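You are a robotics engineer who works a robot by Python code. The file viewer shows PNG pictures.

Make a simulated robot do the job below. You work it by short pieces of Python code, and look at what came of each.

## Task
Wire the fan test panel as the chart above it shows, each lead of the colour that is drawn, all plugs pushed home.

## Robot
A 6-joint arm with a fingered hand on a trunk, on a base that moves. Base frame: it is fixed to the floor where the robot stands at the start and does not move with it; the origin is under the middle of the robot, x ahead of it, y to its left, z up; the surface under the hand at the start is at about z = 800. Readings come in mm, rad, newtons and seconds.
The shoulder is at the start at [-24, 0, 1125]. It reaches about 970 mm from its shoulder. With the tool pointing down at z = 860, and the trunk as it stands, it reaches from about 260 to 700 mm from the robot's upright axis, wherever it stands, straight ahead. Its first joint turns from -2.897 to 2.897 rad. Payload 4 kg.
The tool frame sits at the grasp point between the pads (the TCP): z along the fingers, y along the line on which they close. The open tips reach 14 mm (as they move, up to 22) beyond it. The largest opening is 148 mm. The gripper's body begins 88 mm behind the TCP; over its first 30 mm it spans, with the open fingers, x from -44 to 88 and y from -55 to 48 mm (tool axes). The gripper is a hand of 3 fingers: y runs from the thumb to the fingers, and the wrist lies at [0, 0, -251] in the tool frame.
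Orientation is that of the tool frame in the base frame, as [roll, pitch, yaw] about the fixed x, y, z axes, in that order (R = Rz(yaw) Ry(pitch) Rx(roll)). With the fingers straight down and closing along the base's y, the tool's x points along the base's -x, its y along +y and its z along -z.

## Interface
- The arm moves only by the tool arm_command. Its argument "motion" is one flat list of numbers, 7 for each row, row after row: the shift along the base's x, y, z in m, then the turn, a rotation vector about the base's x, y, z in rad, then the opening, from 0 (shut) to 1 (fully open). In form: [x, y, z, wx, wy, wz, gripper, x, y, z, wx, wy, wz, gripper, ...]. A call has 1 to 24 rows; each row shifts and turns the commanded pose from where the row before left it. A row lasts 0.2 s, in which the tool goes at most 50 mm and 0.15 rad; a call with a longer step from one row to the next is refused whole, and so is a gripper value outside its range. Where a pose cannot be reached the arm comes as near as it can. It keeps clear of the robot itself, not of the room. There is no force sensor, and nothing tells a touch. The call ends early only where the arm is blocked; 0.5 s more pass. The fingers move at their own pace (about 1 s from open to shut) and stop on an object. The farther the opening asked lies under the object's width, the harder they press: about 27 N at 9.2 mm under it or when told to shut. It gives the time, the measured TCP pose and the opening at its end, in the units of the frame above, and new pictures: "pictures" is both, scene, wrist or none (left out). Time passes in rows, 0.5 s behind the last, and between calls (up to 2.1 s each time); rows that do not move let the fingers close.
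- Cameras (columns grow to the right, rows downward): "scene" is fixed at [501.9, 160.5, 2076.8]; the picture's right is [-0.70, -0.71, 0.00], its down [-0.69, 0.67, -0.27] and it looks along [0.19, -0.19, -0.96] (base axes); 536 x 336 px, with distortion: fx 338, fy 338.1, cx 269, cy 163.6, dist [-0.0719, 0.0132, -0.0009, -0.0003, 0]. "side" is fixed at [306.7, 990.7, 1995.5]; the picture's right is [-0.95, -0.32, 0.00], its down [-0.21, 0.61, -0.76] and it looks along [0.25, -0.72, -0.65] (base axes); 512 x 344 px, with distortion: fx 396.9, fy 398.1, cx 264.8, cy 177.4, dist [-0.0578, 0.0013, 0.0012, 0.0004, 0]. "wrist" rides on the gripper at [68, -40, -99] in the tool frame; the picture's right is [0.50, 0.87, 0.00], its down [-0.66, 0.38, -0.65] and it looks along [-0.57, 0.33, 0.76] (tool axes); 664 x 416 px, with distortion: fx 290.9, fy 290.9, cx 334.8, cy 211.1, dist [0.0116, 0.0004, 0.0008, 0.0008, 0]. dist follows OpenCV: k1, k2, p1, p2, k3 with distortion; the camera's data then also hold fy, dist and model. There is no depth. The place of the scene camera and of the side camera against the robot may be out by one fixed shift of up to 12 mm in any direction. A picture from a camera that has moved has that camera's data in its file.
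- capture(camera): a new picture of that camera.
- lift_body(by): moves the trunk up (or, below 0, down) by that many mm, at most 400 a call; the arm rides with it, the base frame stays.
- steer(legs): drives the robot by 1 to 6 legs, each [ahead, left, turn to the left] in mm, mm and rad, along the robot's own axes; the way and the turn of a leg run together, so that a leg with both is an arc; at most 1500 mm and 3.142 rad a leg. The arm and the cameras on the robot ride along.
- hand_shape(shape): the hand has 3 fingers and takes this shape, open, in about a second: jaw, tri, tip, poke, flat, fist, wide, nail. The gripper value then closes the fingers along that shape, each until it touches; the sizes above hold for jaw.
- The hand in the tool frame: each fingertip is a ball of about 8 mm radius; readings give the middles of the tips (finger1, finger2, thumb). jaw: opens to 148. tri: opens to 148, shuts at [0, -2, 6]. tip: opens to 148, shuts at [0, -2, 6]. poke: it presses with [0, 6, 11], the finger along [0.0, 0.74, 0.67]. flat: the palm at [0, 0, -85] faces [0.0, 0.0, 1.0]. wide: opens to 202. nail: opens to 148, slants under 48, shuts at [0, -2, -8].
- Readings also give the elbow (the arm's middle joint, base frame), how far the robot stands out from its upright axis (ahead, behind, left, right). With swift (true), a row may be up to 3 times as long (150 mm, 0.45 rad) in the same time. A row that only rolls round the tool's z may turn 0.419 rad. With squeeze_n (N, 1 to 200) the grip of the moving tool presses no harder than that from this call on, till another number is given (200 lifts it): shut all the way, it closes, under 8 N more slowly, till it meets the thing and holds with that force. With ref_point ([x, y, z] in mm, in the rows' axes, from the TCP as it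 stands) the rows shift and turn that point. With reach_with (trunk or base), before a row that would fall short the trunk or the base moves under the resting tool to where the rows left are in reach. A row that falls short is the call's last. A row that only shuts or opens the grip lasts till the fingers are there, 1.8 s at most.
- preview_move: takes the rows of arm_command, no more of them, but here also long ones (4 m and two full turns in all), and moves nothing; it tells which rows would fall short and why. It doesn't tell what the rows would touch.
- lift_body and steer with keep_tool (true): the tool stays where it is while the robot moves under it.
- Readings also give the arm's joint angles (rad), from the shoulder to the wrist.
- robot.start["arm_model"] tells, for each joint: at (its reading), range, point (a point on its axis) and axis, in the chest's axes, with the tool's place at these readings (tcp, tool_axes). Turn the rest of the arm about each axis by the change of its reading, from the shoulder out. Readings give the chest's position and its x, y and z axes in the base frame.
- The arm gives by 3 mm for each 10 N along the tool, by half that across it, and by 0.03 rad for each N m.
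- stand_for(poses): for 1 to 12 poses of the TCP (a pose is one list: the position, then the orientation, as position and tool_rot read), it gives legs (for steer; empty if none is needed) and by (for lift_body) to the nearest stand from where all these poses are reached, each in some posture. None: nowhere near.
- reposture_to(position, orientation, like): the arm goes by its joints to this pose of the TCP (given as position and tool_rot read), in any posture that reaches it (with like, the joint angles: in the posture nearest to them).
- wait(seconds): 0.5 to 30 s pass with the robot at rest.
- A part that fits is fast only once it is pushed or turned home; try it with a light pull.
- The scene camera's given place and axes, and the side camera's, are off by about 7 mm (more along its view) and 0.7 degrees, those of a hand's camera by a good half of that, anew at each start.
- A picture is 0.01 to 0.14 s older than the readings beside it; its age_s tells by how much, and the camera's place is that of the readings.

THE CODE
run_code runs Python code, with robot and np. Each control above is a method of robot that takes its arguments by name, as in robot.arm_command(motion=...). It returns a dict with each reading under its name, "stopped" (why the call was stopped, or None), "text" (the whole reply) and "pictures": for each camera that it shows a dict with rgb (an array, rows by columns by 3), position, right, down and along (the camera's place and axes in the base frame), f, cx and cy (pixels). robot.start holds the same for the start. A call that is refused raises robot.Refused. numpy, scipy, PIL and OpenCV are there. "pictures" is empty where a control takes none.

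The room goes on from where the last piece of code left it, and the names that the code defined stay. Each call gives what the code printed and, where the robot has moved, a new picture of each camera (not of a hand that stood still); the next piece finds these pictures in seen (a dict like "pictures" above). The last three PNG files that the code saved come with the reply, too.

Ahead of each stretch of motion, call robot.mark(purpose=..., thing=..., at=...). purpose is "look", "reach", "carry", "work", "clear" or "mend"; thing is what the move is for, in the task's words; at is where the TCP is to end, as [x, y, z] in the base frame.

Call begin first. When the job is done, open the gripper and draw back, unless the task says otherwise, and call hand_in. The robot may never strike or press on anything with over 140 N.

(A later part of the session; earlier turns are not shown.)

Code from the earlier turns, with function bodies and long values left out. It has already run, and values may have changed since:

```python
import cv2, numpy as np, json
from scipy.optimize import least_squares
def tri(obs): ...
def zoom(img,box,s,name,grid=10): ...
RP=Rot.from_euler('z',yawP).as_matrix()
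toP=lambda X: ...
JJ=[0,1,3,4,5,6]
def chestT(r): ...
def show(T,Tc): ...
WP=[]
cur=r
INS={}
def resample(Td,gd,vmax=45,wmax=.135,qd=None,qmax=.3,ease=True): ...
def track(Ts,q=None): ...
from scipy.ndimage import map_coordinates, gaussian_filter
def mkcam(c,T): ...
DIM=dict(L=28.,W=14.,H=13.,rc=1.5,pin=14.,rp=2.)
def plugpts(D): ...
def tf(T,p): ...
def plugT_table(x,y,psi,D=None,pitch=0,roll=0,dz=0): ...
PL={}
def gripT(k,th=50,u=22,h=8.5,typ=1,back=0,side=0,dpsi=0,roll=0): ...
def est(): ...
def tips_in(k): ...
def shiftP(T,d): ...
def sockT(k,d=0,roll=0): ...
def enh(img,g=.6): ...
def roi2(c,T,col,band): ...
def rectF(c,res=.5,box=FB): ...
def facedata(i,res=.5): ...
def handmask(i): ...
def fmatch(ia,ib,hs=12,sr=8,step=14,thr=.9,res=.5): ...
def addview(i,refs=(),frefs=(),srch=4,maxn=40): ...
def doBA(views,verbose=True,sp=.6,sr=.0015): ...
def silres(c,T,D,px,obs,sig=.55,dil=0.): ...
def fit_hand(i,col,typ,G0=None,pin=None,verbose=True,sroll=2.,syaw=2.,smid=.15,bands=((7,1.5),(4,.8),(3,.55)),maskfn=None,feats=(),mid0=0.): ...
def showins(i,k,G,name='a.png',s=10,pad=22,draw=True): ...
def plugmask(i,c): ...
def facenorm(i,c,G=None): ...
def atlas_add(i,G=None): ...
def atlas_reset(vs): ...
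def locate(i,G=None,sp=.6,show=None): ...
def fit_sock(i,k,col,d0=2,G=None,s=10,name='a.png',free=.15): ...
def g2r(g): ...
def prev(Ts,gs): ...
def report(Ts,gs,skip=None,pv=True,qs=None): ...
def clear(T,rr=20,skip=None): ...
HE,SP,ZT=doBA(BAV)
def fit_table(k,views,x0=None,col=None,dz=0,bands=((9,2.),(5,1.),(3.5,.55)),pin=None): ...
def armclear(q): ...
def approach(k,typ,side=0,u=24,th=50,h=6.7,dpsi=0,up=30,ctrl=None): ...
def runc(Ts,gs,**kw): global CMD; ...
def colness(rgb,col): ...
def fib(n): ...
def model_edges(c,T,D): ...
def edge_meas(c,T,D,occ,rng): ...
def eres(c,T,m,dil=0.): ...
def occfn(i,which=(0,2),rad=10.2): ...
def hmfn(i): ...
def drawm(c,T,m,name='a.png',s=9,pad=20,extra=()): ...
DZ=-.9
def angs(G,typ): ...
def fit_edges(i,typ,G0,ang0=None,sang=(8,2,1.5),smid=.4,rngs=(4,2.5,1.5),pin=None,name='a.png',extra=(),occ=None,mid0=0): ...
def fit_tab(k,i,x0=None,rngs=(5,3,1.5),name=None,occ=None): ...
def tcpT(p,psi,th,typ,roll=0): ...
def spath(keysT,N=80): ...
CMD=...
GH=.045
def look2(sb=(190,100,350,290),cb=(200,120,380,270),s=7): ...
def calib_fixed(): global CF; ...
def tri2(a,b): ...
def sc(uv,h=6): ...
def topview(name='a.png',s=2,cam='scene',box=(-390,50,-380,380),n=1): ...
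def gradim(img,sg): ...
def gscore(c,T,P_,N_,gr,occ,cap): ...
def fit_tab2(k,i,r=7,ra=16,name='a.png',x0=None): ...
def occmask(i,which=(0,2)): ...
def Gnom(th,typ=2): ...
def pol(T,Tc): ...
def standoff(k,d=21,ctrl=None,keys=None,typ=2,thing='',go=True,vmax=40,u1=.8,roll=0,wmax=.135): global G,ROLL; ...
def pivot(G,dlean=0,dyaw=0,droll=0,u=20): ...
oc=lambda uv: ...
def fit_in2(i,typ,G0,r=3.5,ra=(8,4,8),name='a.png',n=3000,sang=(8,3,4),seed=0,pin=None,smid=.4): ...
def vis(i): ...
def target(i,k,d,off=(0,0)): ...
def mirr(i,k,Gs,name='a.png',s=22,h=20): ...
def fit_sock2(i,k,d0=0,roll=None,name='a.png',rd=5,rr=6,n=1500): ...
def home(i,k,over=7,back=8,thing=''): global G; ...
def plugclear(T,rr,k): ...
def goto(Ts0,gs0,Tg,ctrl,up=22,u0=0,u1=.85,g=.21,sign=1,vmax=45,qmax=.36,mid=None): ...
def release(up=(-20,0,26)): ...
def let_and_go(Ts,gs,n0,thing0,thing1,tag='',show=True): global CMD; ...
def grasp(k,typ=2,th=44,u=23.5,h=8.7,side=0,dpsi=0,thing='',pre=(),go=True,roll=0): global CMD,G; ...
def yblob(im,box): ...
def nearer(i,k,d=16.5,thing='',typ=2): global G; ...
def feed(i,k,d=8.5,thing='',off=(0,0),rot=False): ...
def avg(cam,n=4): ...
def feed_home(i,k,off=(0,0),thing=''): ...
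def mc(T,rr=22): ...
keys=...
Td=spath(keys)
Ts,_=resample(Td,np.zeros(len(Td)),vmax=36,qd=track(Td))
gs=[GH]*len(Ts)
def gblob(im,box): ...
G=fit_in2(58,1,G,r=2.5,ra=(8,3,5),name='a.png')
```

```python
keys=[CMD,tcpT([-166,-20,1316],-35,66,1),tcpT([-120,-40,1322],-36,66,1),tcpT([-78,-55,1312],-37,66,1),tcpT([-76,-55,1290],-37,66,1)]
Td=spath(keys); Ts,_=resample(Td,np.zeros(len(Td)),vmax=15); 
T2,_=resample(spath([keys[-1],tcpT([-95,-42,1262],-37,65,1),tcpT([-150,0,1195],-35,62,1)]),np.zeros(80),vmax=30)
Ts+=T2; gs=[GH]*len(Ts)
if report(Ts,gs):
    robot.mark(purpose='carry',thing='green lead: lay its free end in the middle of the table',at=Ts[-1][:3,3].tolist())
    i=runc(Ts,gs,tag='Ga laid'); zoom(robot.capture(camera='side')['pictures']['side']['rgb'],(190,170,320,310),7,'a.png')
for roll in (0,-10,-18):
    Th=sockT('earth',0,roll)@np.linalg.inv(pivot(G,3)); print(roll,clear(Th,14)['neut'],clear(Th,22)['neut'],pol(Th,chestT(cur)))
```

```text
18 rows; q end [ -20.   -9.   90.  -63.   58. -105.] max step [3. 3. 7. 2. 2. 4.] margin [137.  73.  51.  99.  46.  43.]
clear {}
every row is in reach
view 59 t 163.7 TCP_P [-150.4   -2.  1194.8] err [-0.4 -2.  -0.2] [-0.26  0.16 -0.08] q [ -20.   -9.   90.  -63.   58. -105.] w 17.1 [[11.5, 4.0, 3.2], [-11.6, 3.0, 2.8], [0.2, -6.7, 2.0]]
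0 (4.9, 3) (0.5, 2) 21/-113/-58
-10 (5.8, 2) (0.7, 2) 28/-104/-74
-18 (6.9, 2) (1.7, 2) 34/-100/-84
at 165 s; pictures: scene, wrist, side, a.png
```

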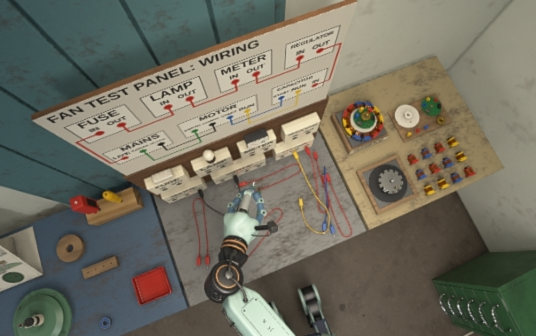

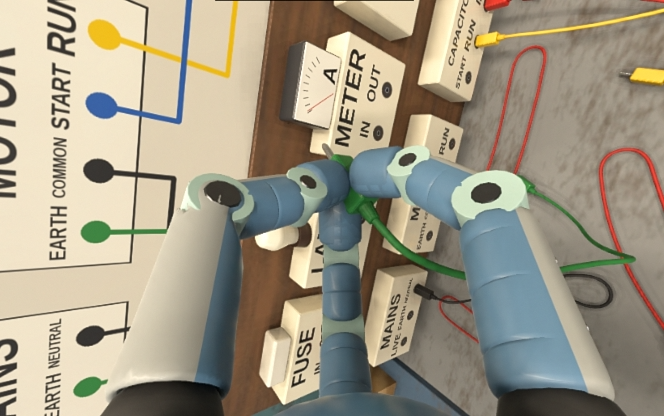

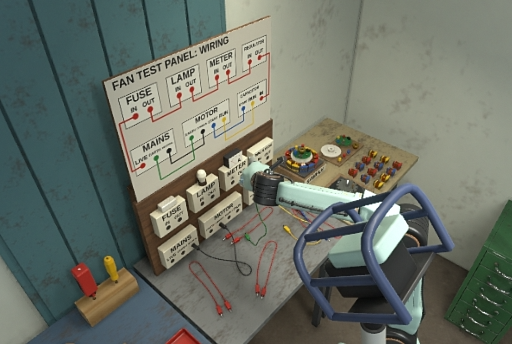

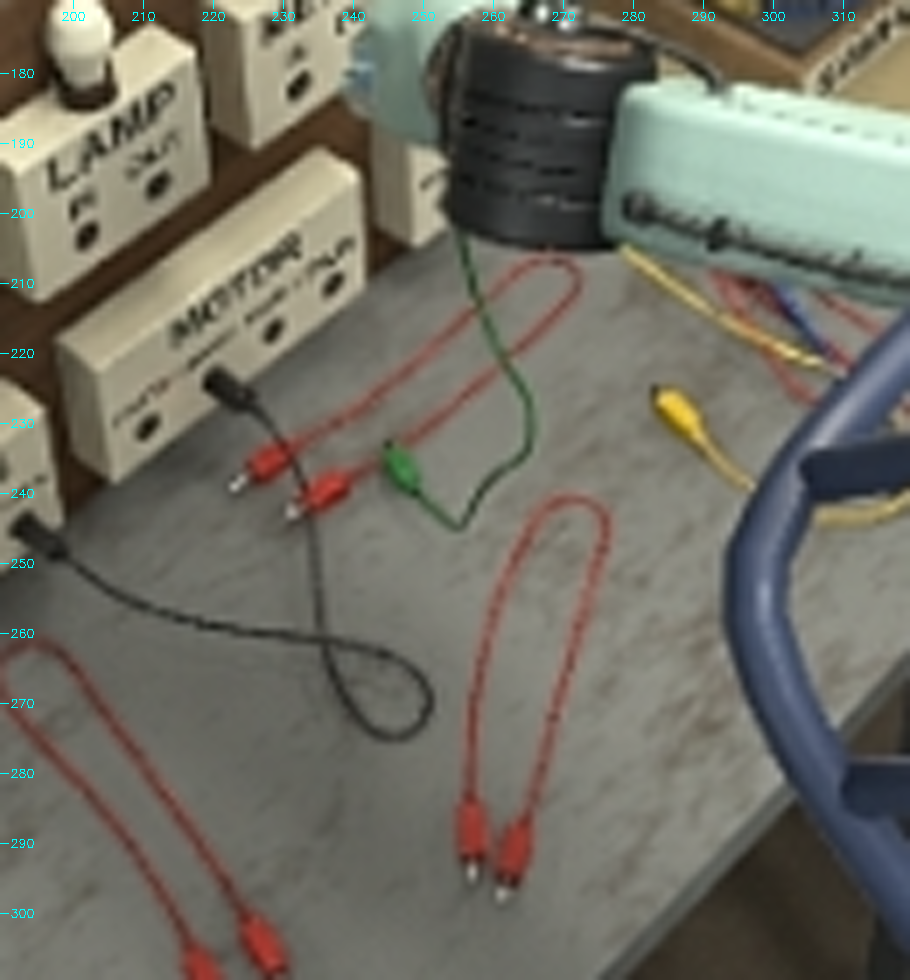

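```python
G=pivot(G,2)
keys=[tcpT([-175,110,1060],-22,56,1,-4),tcpT([-115,200,925],-6,54,1,-8)]
i=standoff('earth',d=19,keys=keys,typ=1,thing='green lead to MAINS EARTH',roll=-10,vmax=40); topview('c.png')
```

```text
at home {'table': (55.8, 12), 'low': (2.0, 20), 'up': (61.0, 24), 'board': (38.0, 20), 'right': (537.5, 34), 'cI': (406.3, 34), 'mC': (129.9, 4), 'cR': (360.4, 34), 'neut': (5.8, 2)} 28/-100/-78
14 rows; q end [ -25.   22.   98. -103.   29.  -74.] max step [3. 5. 4. 8. 4. 5.] margin [131.  75.  37.  60.  57.  69.]
clear {'low': (21.0, 20, 13), 'neut': (14.7, 2, 13)}
every row is in reach
view 60 t 167.9 TCP_P [-41.3 209.2 875.8] err [-1.3 -1.8 -0.2] [-0.2   0.1  -0.36] q [ -26.   22.   98. -103.   29.  -74.] w 16.9 [[11.5, 4.0, 3.2], [-11.6, 3.0, 2.8], [0.2, -6.7, 2.0]]
score 0.45 [59.  -0.3  0.5]
in hand: lean,roll,yaw [59.   1.8  0.5] tips in plug [[-20.2, -11.5, 1.7], [-20.3, 11.6, 3.4], [-15.9, -0.5, 11.8]] pin tip [  0.36 -11.97  33.67] n 29 rms 0.55
overlay origin [302 122] scale 9
locate: nudge [ 0.43 -0.22  1.29] pts 2403 rms 0.100
overlay origin [279 104] scale 10
plug face vs socket [-20.19  -2.43   1.02] pin tip [-6.2  -2.44  0.4 ] roll,pitch,yaw [-11.5   2.5  -0. ]
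at 168 s; pictures: scene, wrist, side, b.png, a.png, c.png
```

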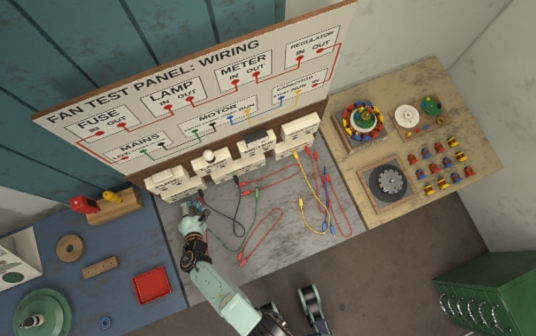

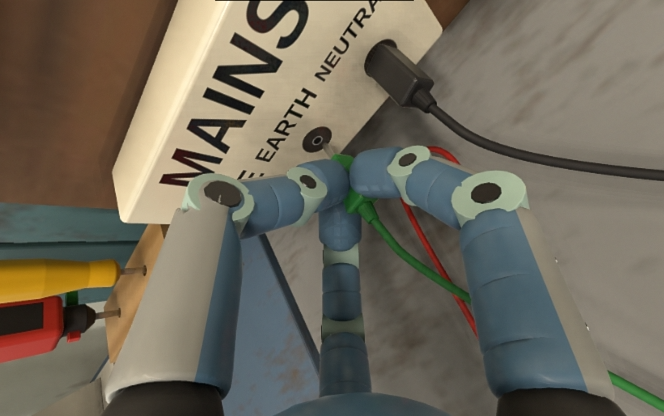

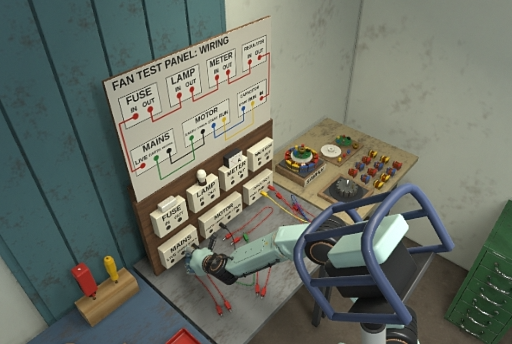

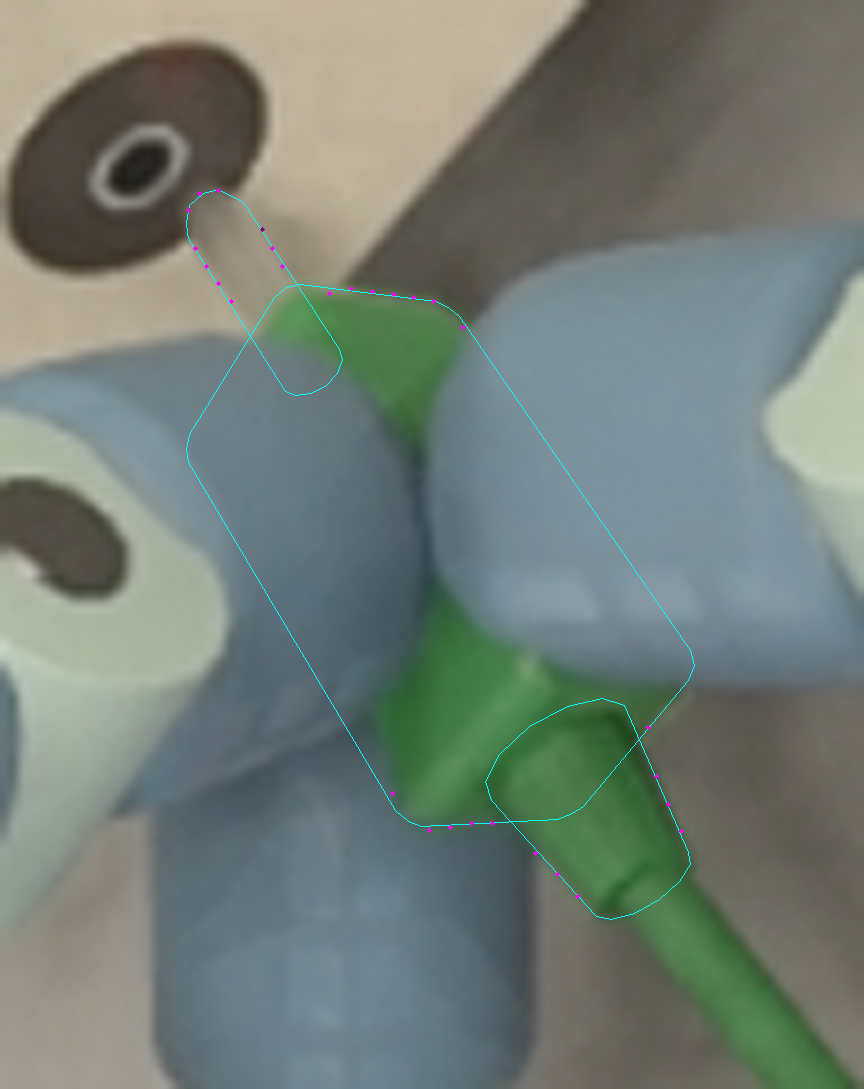

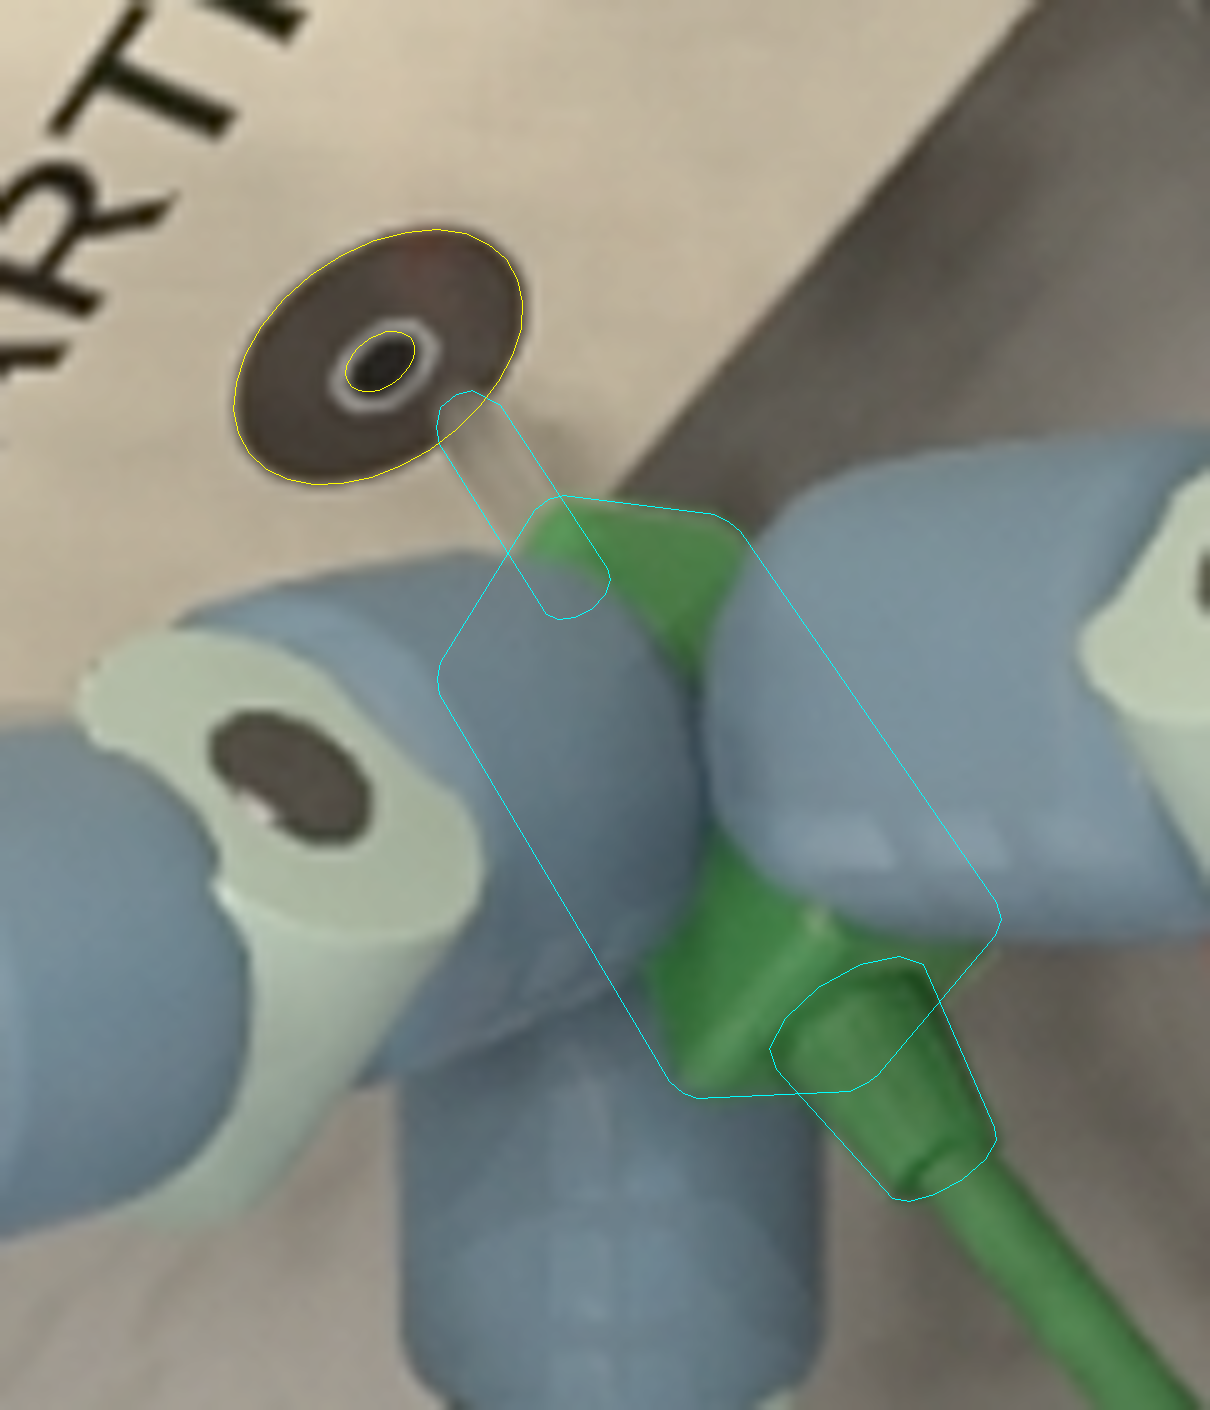

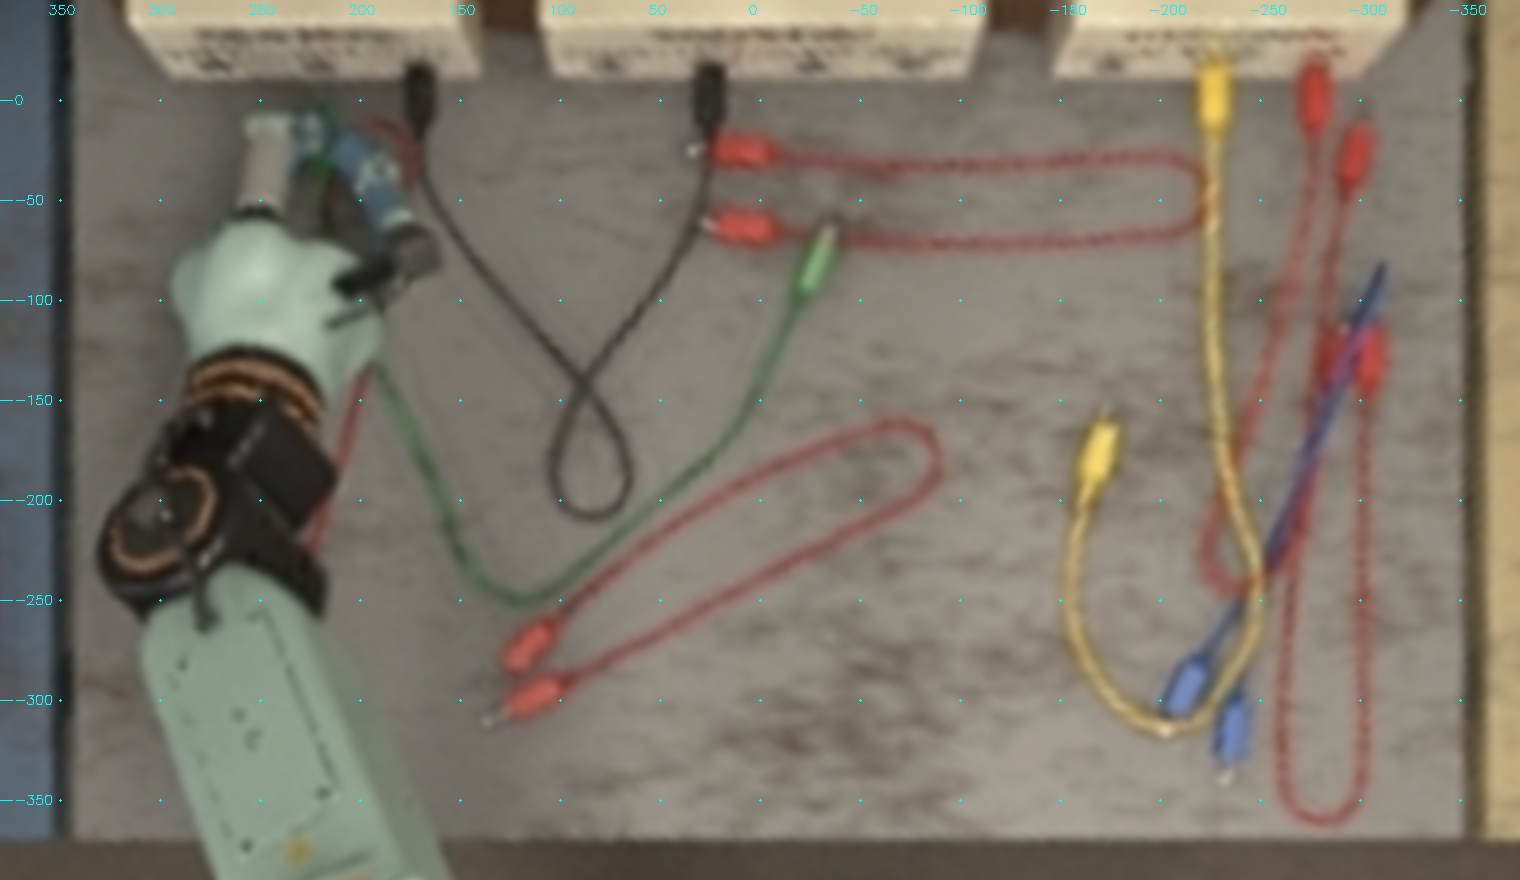

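```python
G0_=G.copy(); i=nearer(60,'earth',thing='green lead to MAINS EARTH',typ=1)
E=np.linalg.inv(sockT('earth'))@vis(i)@G0_; print('with the earlier fit',np.round(tf(E,[14,0,0]),2))
```

```text
2 rows; q end [ -25.   22.   99. -111.   30.  -65.] max step [0. 0. 0. 4. 1. 5.] margin [139.  96.  48.  53.  85. 103.]
clear {'low': (18.0, 20, 1), 'neut': (13.8, 2, 1)}
every row is in reach
view 61 t 168.9 TCP_P [-37.3 211.6 875.7] err [-0.7 -1.6  1.4] [-0.13  0.16 -0.39] q [ -25.   22.   99. -110.   30.  -66.] w 17.3 [[11.5, 4.0, 3.2], [-10.8, 2.5, 2.1], [0.2, -9.1, 1.6]]
locate: nudge [ 0.5  -0.04  0.15] pts 2199 rms 0.100
score 0.41 [58.7 -0.7  0.3]
in hand: lean,roll,yaw [58.9  1.   0.3] tips in plug [[-20.3, -11.6, 1.8], [-20.5, 10.7, 4.1], [-14.9, -0.5, 14.1]] pin tip [  0.13 -11.99  33.62] n 27 rms 0.62
overlay origin [294 113] scale 9
plug face vs socket [-15.82   0.58   0.57] pin tip [-1.82  0.62  0.56] roll,pitch,yaw [-9.1  0.   0.2]
with the earlier fit [-1.78  0.39  0.56]
at 169 s; pictures: scene, wrist, side, a.png, b.png
```

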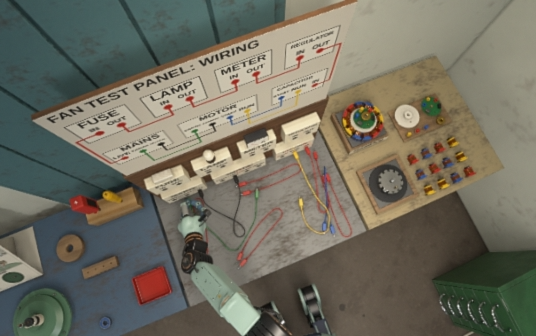

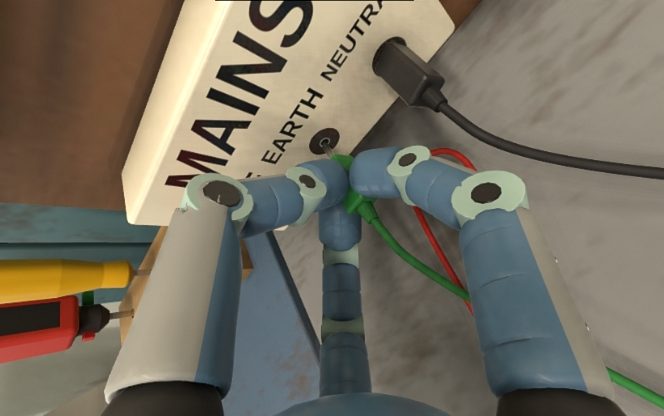

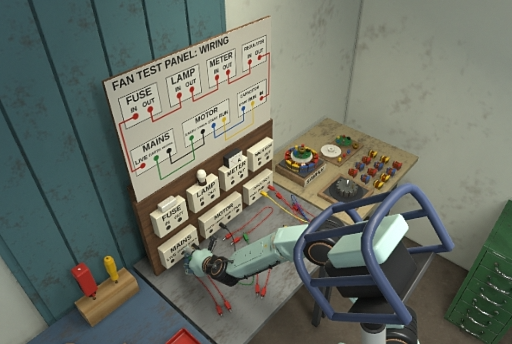

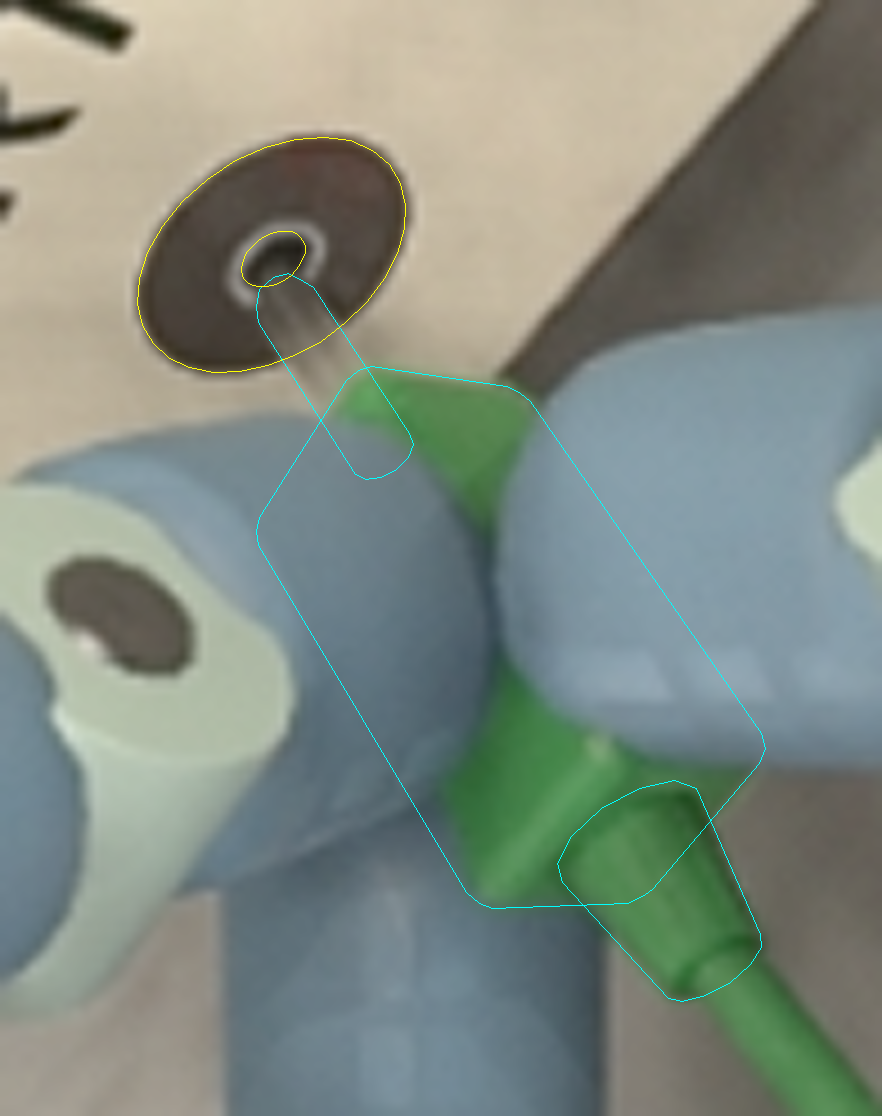

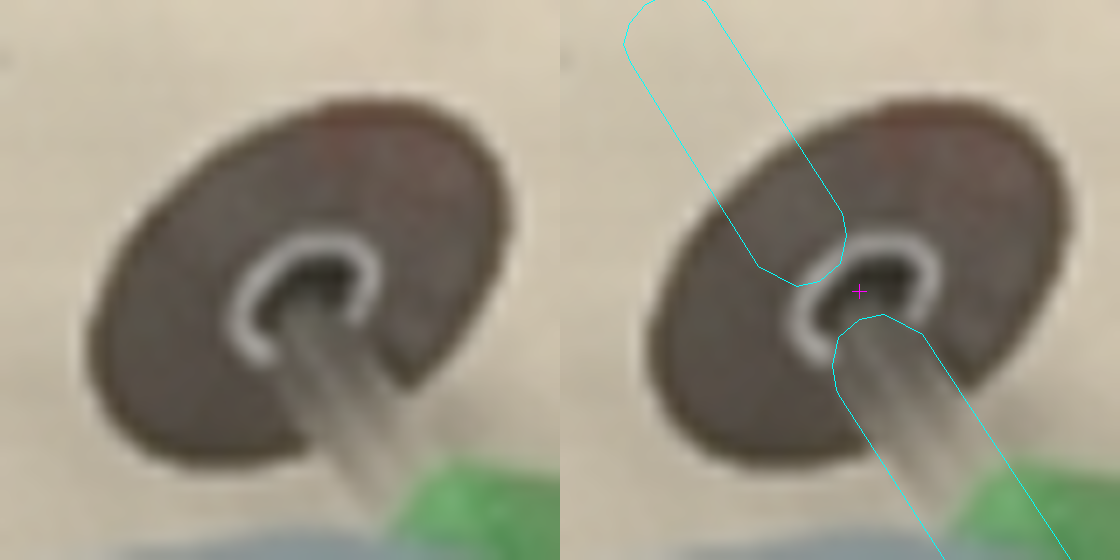

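```python
def feed_home(i,k,off=(0,0),thing='',typ=2):
    e0=(vis(i)[:3,3]-CMD[:3,3])@RP
    j=feed(i,k,thing=thing,off=off)
    if j is None: return None
    lag=((vis(j)[:3,3]-CMD[:3,3])@RP-e0)[0]
    G2=fit_in2(j,typ,G,r=1.5,ra=(4,3,4),name=None,n=1000); E2=np.linalg.inv(sockT(k))@vis(j)@G2; face=E2[:3,3]; print('lag %.1f'%lag,'face now',np.round(face,1))
    if lag<-2.6 or face[0]<-11.6 or np.hypot(*face[1:])>2: print('not sure that it is in'); return j
    return home(j,k,over=7+min(lag,0)*.7,back=8.5,thing='push home, light pull: '+thing)
i=feed_home(61,'earth',thing='green lead into MAINS EARTH',typ=1,off=(.1,.1))
```

```text
4 rows; q end [ -25.   23.   98. -110.   29.  -66.] max step [0. 0. 1. 1. 0. 1.] margin [139.  95.  48.  53.  85. 106.]
clear {'low': (10.7, 20, 3), 'neut': (9.4, 2, 3)}
every row is in reach
view 62 t 170.2 TCP_P [-31.6 210.9 874. ] err [-2.3 -1.8  0.3] [-0.11  0.22 -0.41] q [ -25.   23.   98. -109.   30.  -67.] w 17.4 [[11.0, 3.5, 1.7], [-10.8, 2.5, 2.1], [0.2, -9.1, 1.6]]
locate: nudge [0.68 0.09 0.82] pts 2111 rms 0.104
overlay origin [297 121] scale 9
plug face vs socket [-9.94 -0.04 -0.39] pin tip [ 4.06 -0.   -0.42] roll,pitch,yaw [-9.1  0.1  0.2]
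score 0.41 [60.6 -0.7 -1.7]
in hand: lean,roll,yaw [61.7  3.4 -2.2] tips in plug [[-21.6, -10.6, 2.0], [-19.9, 11.1, 4.0], [-15.3, -0.7, 13.7]] pin tip [ -0.78 -10.81  33.89] n 27 rms 0.82
lag -1.4 face now [-10.3   0.2  -0.9]
7 rows; q end [ -25.   24.   96. -109.   29.  -67.] max step [0. 1. 2. 1. 1. 1.] margin [139.  93.  51.  54.  86. 103.]
clear {'low': (-5.2, 20, 2), 'board': (30.8, 20, 2), 'neut': (0.9, 3, 2)}
every row is in reach
view 63 t 171.9 TCP_P [-21.6 210.6 875. ] err [ 0.2 -2.1  1.2] [-0.15  0.18 -0.47] q [ -25.   24.   96. -108.   29.  -68.] w 18.6 [[10.5, 4.0, 2.3], [-11.1, 1.5, 2.2], [0.8, -6.3, -0.3]]
locate: nudge [0.87 0.18 0.88] pts 1919 rms 0.112
by the hand [ 0.2 -0.3  0.6]
plug in earth gap 0.35 off -0.22 -0.04 roll -8.3 pitch -0.5 yaw -0.7 n 19 rms 0.71
overlay origin [303 123] scale 9
at 172 s; pictures: scene, wrist, side, a.png
```

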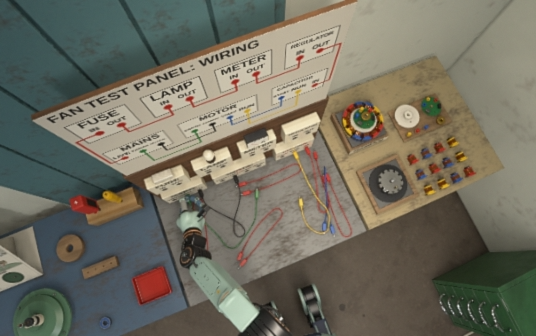

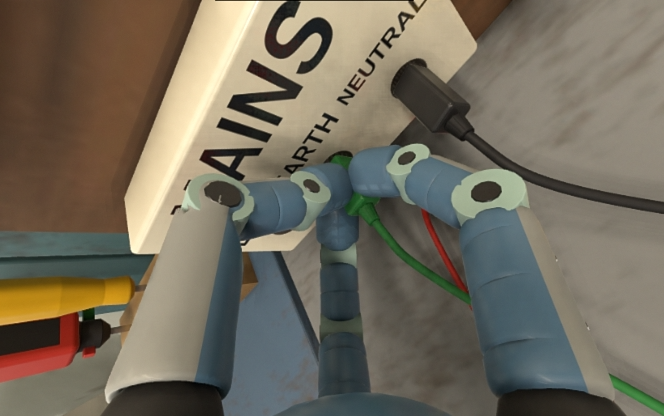

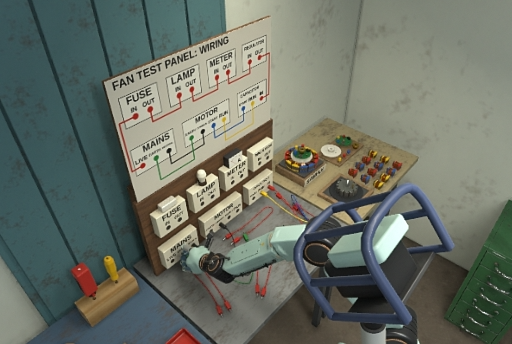

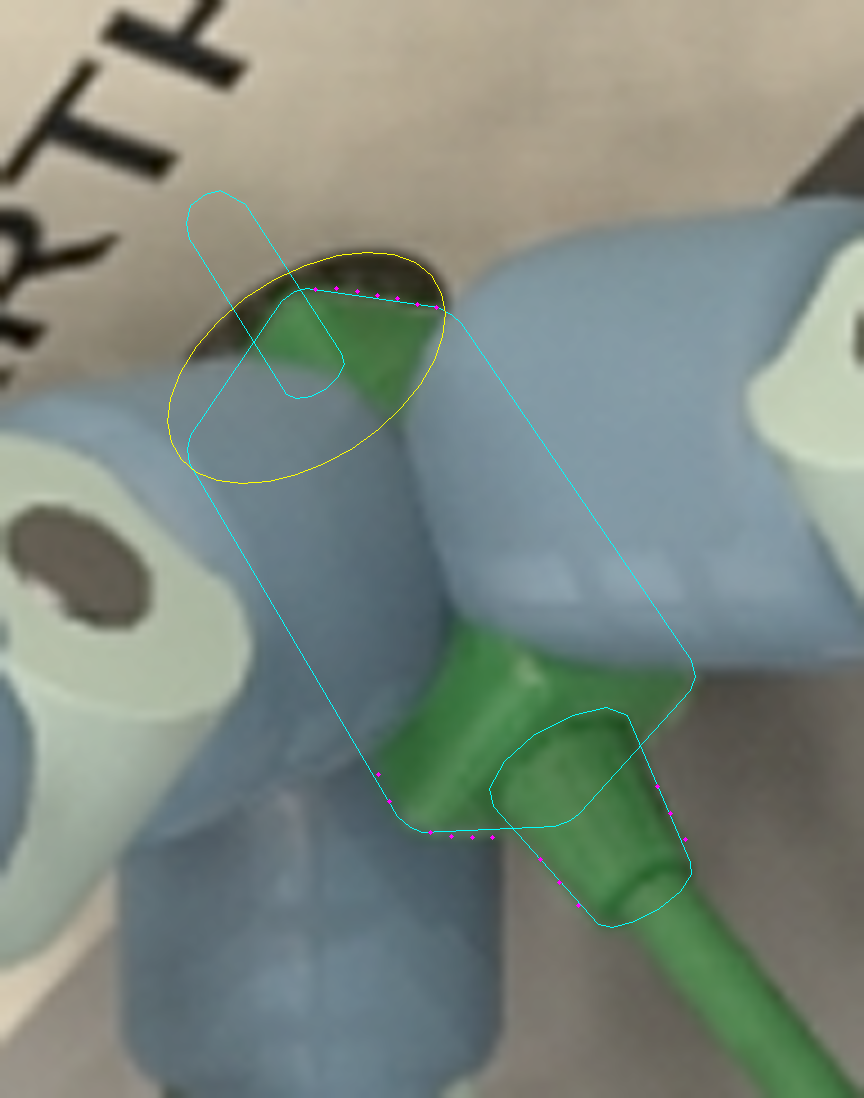

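```python
INS['earth']='G'
PL['Ga']=np.array([-72,-33,-23.]); fit_tab2('Ga',60,r=5,ra=8,name=None) if False else None
Ts0,gs0=release(); gs0=[.14,.17,.19]
Tg=gripT('Ga',th=43,u=23.5,h=24,typ=1); print(show(Tg,chestT(cur)),plugclear(gripT('Ga',th=43,u=23.5,h=7,typ=1),23,'R3b'))
Ts,gs=goto(Ts0,gs0,Tg,[[-90,200,940],[-105,-15,950]],up=16)
r=let_and_go(Ts,gs,3,'green plug in MAINS EARTH','green lead, plug for MOTOR EARTH','over Ga')
if r:
    j,i=r; locate(j); fit_sock2(j,'earth',name='b.png',rd=2); locate(i); fit_tab2('Ga',i,r=8,ra=16); print(tips_in('Ga'))
```

```text
ok [ -3  15 107 -76  19 -86] | ok [ -3  15 107 104 -19  94] (9.7, 10)
after letting go {'table': (17.6, 0, 10), 'low': (24.4, 20, 0), 'neut': (25.5, 0, 0), 'earth': (13.2, 0, 0)}
13 rows; q end [ -3.  15. 107. -76.  19. -86.] max step [4. 4. 3. 7. 2. 4.] margin [137.  90.  38.  54.  85.  80.]
clear {'table': (18.7, 0, 12), 'low': (3.3, 20, 0), 'board': (39.3, 20, 0), 'neut': (7.1, 3, 0), 'earth': (-4.5, 0, 0)}
every row is in reach
view 64 t 173.0 TCP_P [-47.3 215.8 902.2] err [ 0.5 -1.5  1.9] [-0.1   0.22 -0.36] q [ -27.   19.  100. -105.   30.  -71.] w 26.2 [[15.6, 7.4, 3.4], [-15.4, 5.6, 4.3], [-0.2, -15.1, 2.8]]
view 65 t 175.4 TCP_P [-91.3 -27.4 836.6] err [-1.3 -2.  -0.2] [-0.3   0.17 -0.21] q [ -3.  15. 107. -76.  19. -86.] w 31.8 [[20.1, 10.2, 6.5], [-19.9, 11.3, 5.2], [-0.6, -22.4, 6.2]]
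locate: nudge [ 0.09 -0.07  1.33] pts 2377 rms 0.098
plug in earth gap -2.81 off 0.10 0.04 roll -8.5 pitch -0.1 yaw -0.0 n 30 rms 0.68
overlay origin [318  98] scale 9
locate: nudge [ 1.02 -0.18  1.09] pts 3187 rms 0.113
score 0.45 [-68.4 -31.7 -19. ]
Ga [-68.1 -32.1 -23.1] n 54 rms 0.75
overlay origin [295 108] scale 7
[[-25.2 -24.7  25.8]
 [-26.9  15.3  25.8]
 [ -1.5  -3.9  48.1]]
at 175 s; pictures: scene, wrist, side, b.png, a.png
```

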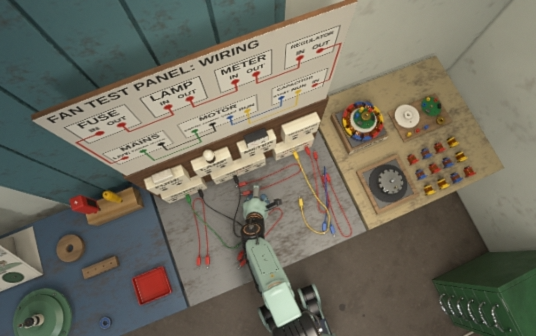

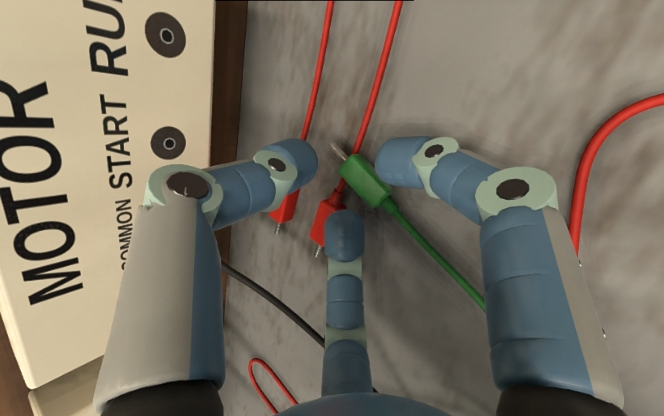

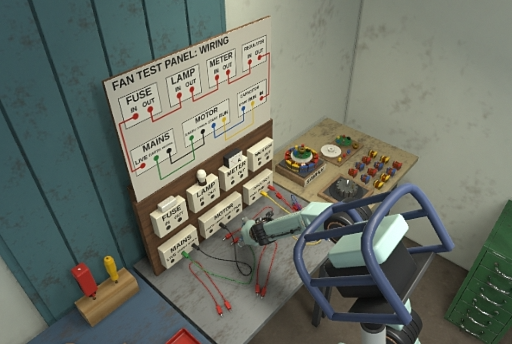

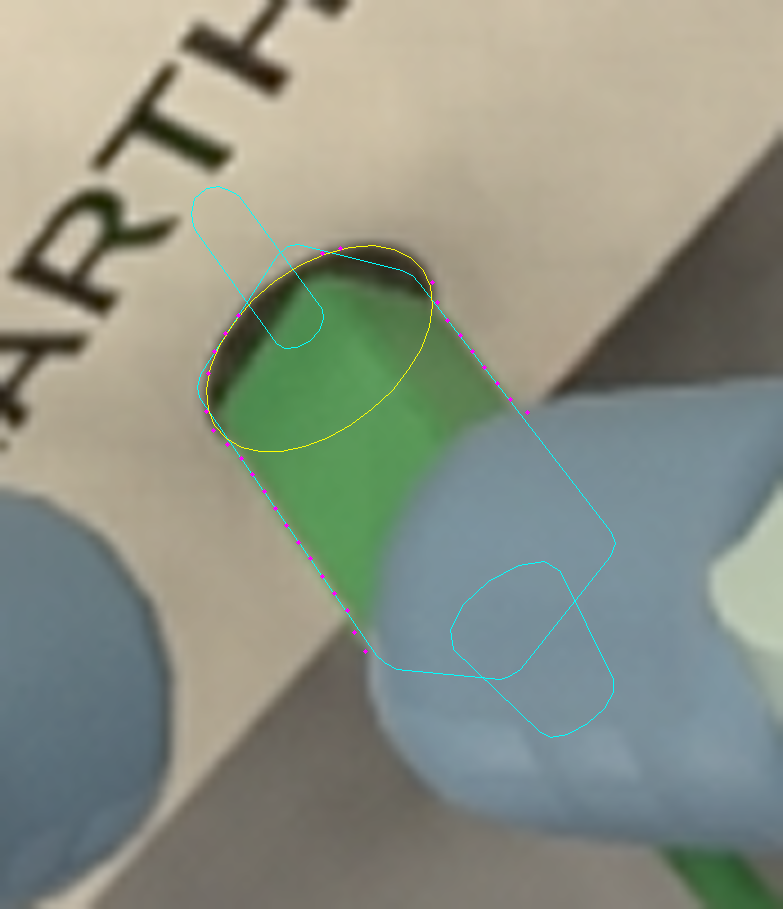

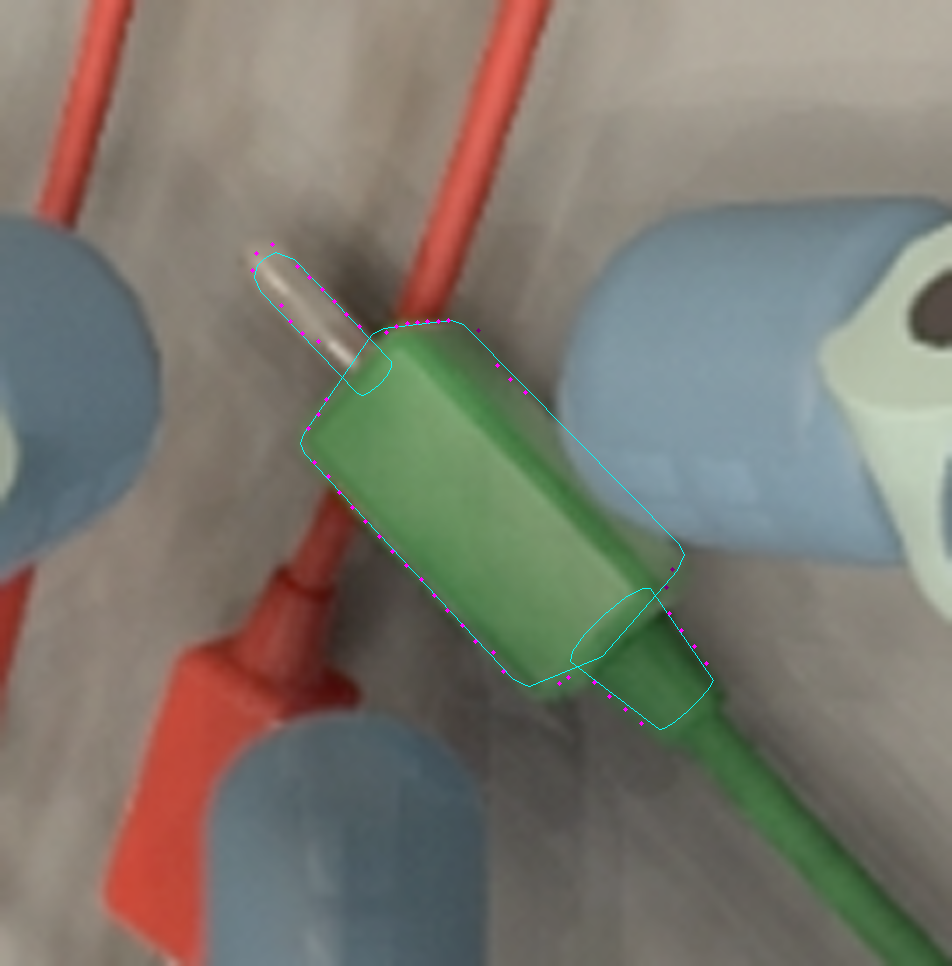

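```python
def plugT_tilt(x):
    T=plugT_table(x[0],x[1],x[2],pitch=x[3],roll=x[4],dz=DZ); b,p,rl=plugpts(DIM); z=toP(tf(T,b))[:,2].min(); return shiftP(T,[0,0,ZT+DZ-z+(x[5] if len(x)>5 else 0)])
def fit_tilt(k,i,x0,name='a.png'):
    c=WP[i]['fit']; occ=occmask(i); oc=lambda uv:occ[np.clip(uv[:,1],0,415).astype(int),np.clip(uv[:,0],0,663).astype(int)]; best=None
    for p0,r0 in ((-4,0),(-8,-15),(-8,15),(-8,0)):
        x=np.r_[x0,p0,r0]; x[:2]+=.0
        for rng in (5,3,2,1.5):
            m=edge_meas(c,plugT_tilt(x),DIM,oc,rng); xp=x.copy()
            s=least_squares(lambda x:np.r_[eres(c,plugT_tilt(x),m),(x-xp)/[5,5,10,8,15]],x); x=s.x
        sc_=np.sqrt(np.mean(s.fun**2))-.01*len(m['w']); print(np.round(x,1),len(m['w']),round(sc_,2))
        if best is None or sc_<best[0]: best=(sc_,x,m)
    drawm(c,plugT_tilt(best[1]),best[2],name,s=7,pad=35); return best[1]
xg=fit_tilt('Ga',65,PL['Ga']+[-2,-1,0])
```

```text
[-68.9 -32.6 -24.7  -3.2  -0.6] 49 0.09
[-69.  -32.7 -24.7  -3.2  -2.9] 47 0.12
[-68.8 -32.5 -24.5  -2.9   0.7] 52 0.12
[-68.9 -32.6 -24.5  -2.9  -1.2] 49 0.13
overlay origin [295 107] scale 7
at 175 s; pictures: a.png
```

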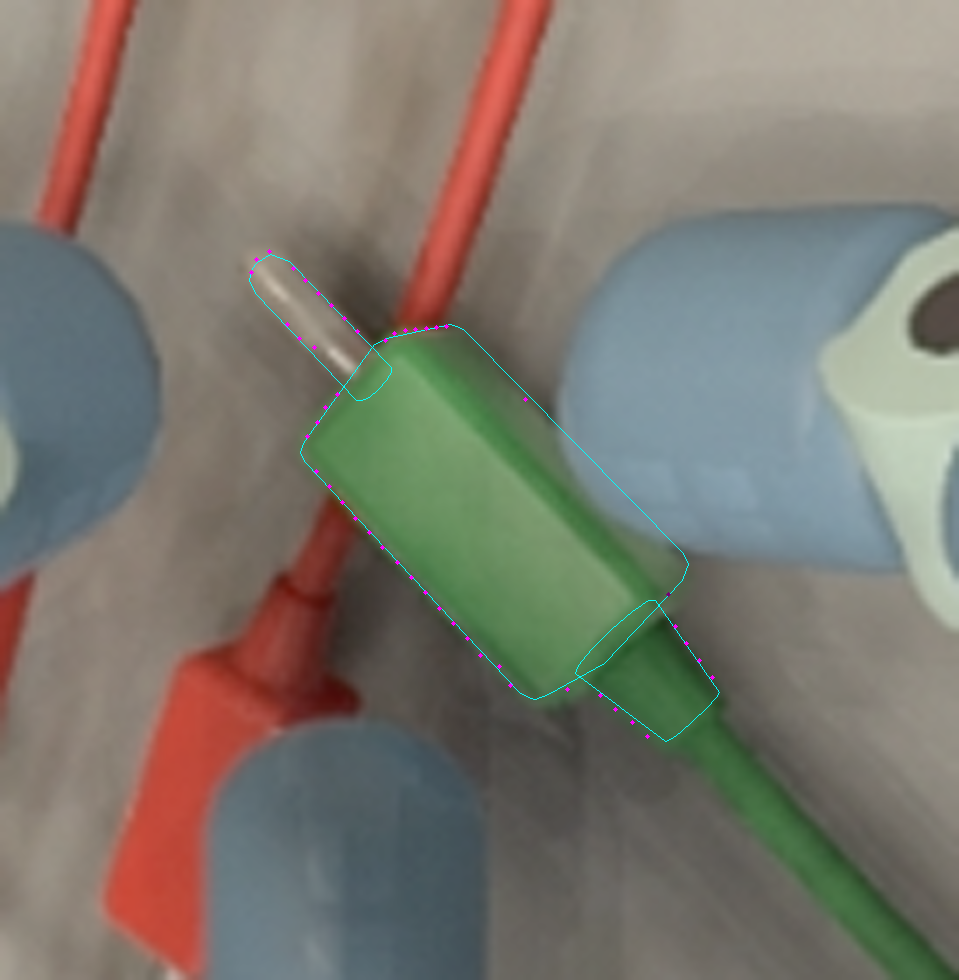

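```python
PL['Ga']=np.array([-69.8,-33,-24.7])
i=grasp('Ga',typ=1,th=46,u=23.5,h=9.3,thing='green lead, plug for MOTOR EARTH',pre=[gripT('Ga',th=45,u=23.5,h=19,typ=1)])
for roll in (-10,-18,-25):
    Th=sockT('mE',0,roll)@np.linalg.inv(pivot(G,59-angs(G,1)[0])); print(roll,clear(Th,14)['mC'],clear(Th,22)['mC'],clear(Th,14)['neut'],pol(Th,chestT(cur)))
```

```text
6 rows; q end [ -4.  17. 109. -96.  21. -64.] max step [ 1.  1.  1. 10.  1. 12.] margin [160. 100.  38.  68.  94.  98.]
clear {'table': (0.3, 0, 3)}
every row is in reach
view 66 t 177.1 TCP_P [-87.1 -24.9 815.9] err [ 0.6 -2.5 -0.6] [-0.28  0.61  0.02] q [ -4.  17. 109. -93.  21. -66.] w 14.9 [[11.0, 3.7, 4.0], [-11.1, 3.5, 3.2], [0.1, -11.0, 4.0]]
[[-18.8 -10.9  10.1]
 [-19.3  11.2  10.8]
 [ -8.5   0.1  20.6]]
score 0.41 [46.2 -2.2  0.1]
in hand: lean,roll,yaw [45.7 -3.4  0.8] tips in plug [[-16.2, -11.1, 2.8], [-16.9, 11.0, 2.1], [-6.0, 0.5, 12.6]] pin tip [  0.14 -15.97  27.15] n 35 rms 0.48
overlay origin [294 125] scale 9
-10 (5.4, 3) (1.6, 2) (37.2, 14) 23/-129/-56
-18 (8.4, 2) (3.2, 2) (37.8, 14) 28/-122/-69
-25 (10.5, 2) (5.8, 2) (39.4, 14) 33/-119/-77
at 177 s; pictures: scene, wrist, side, a.png
```

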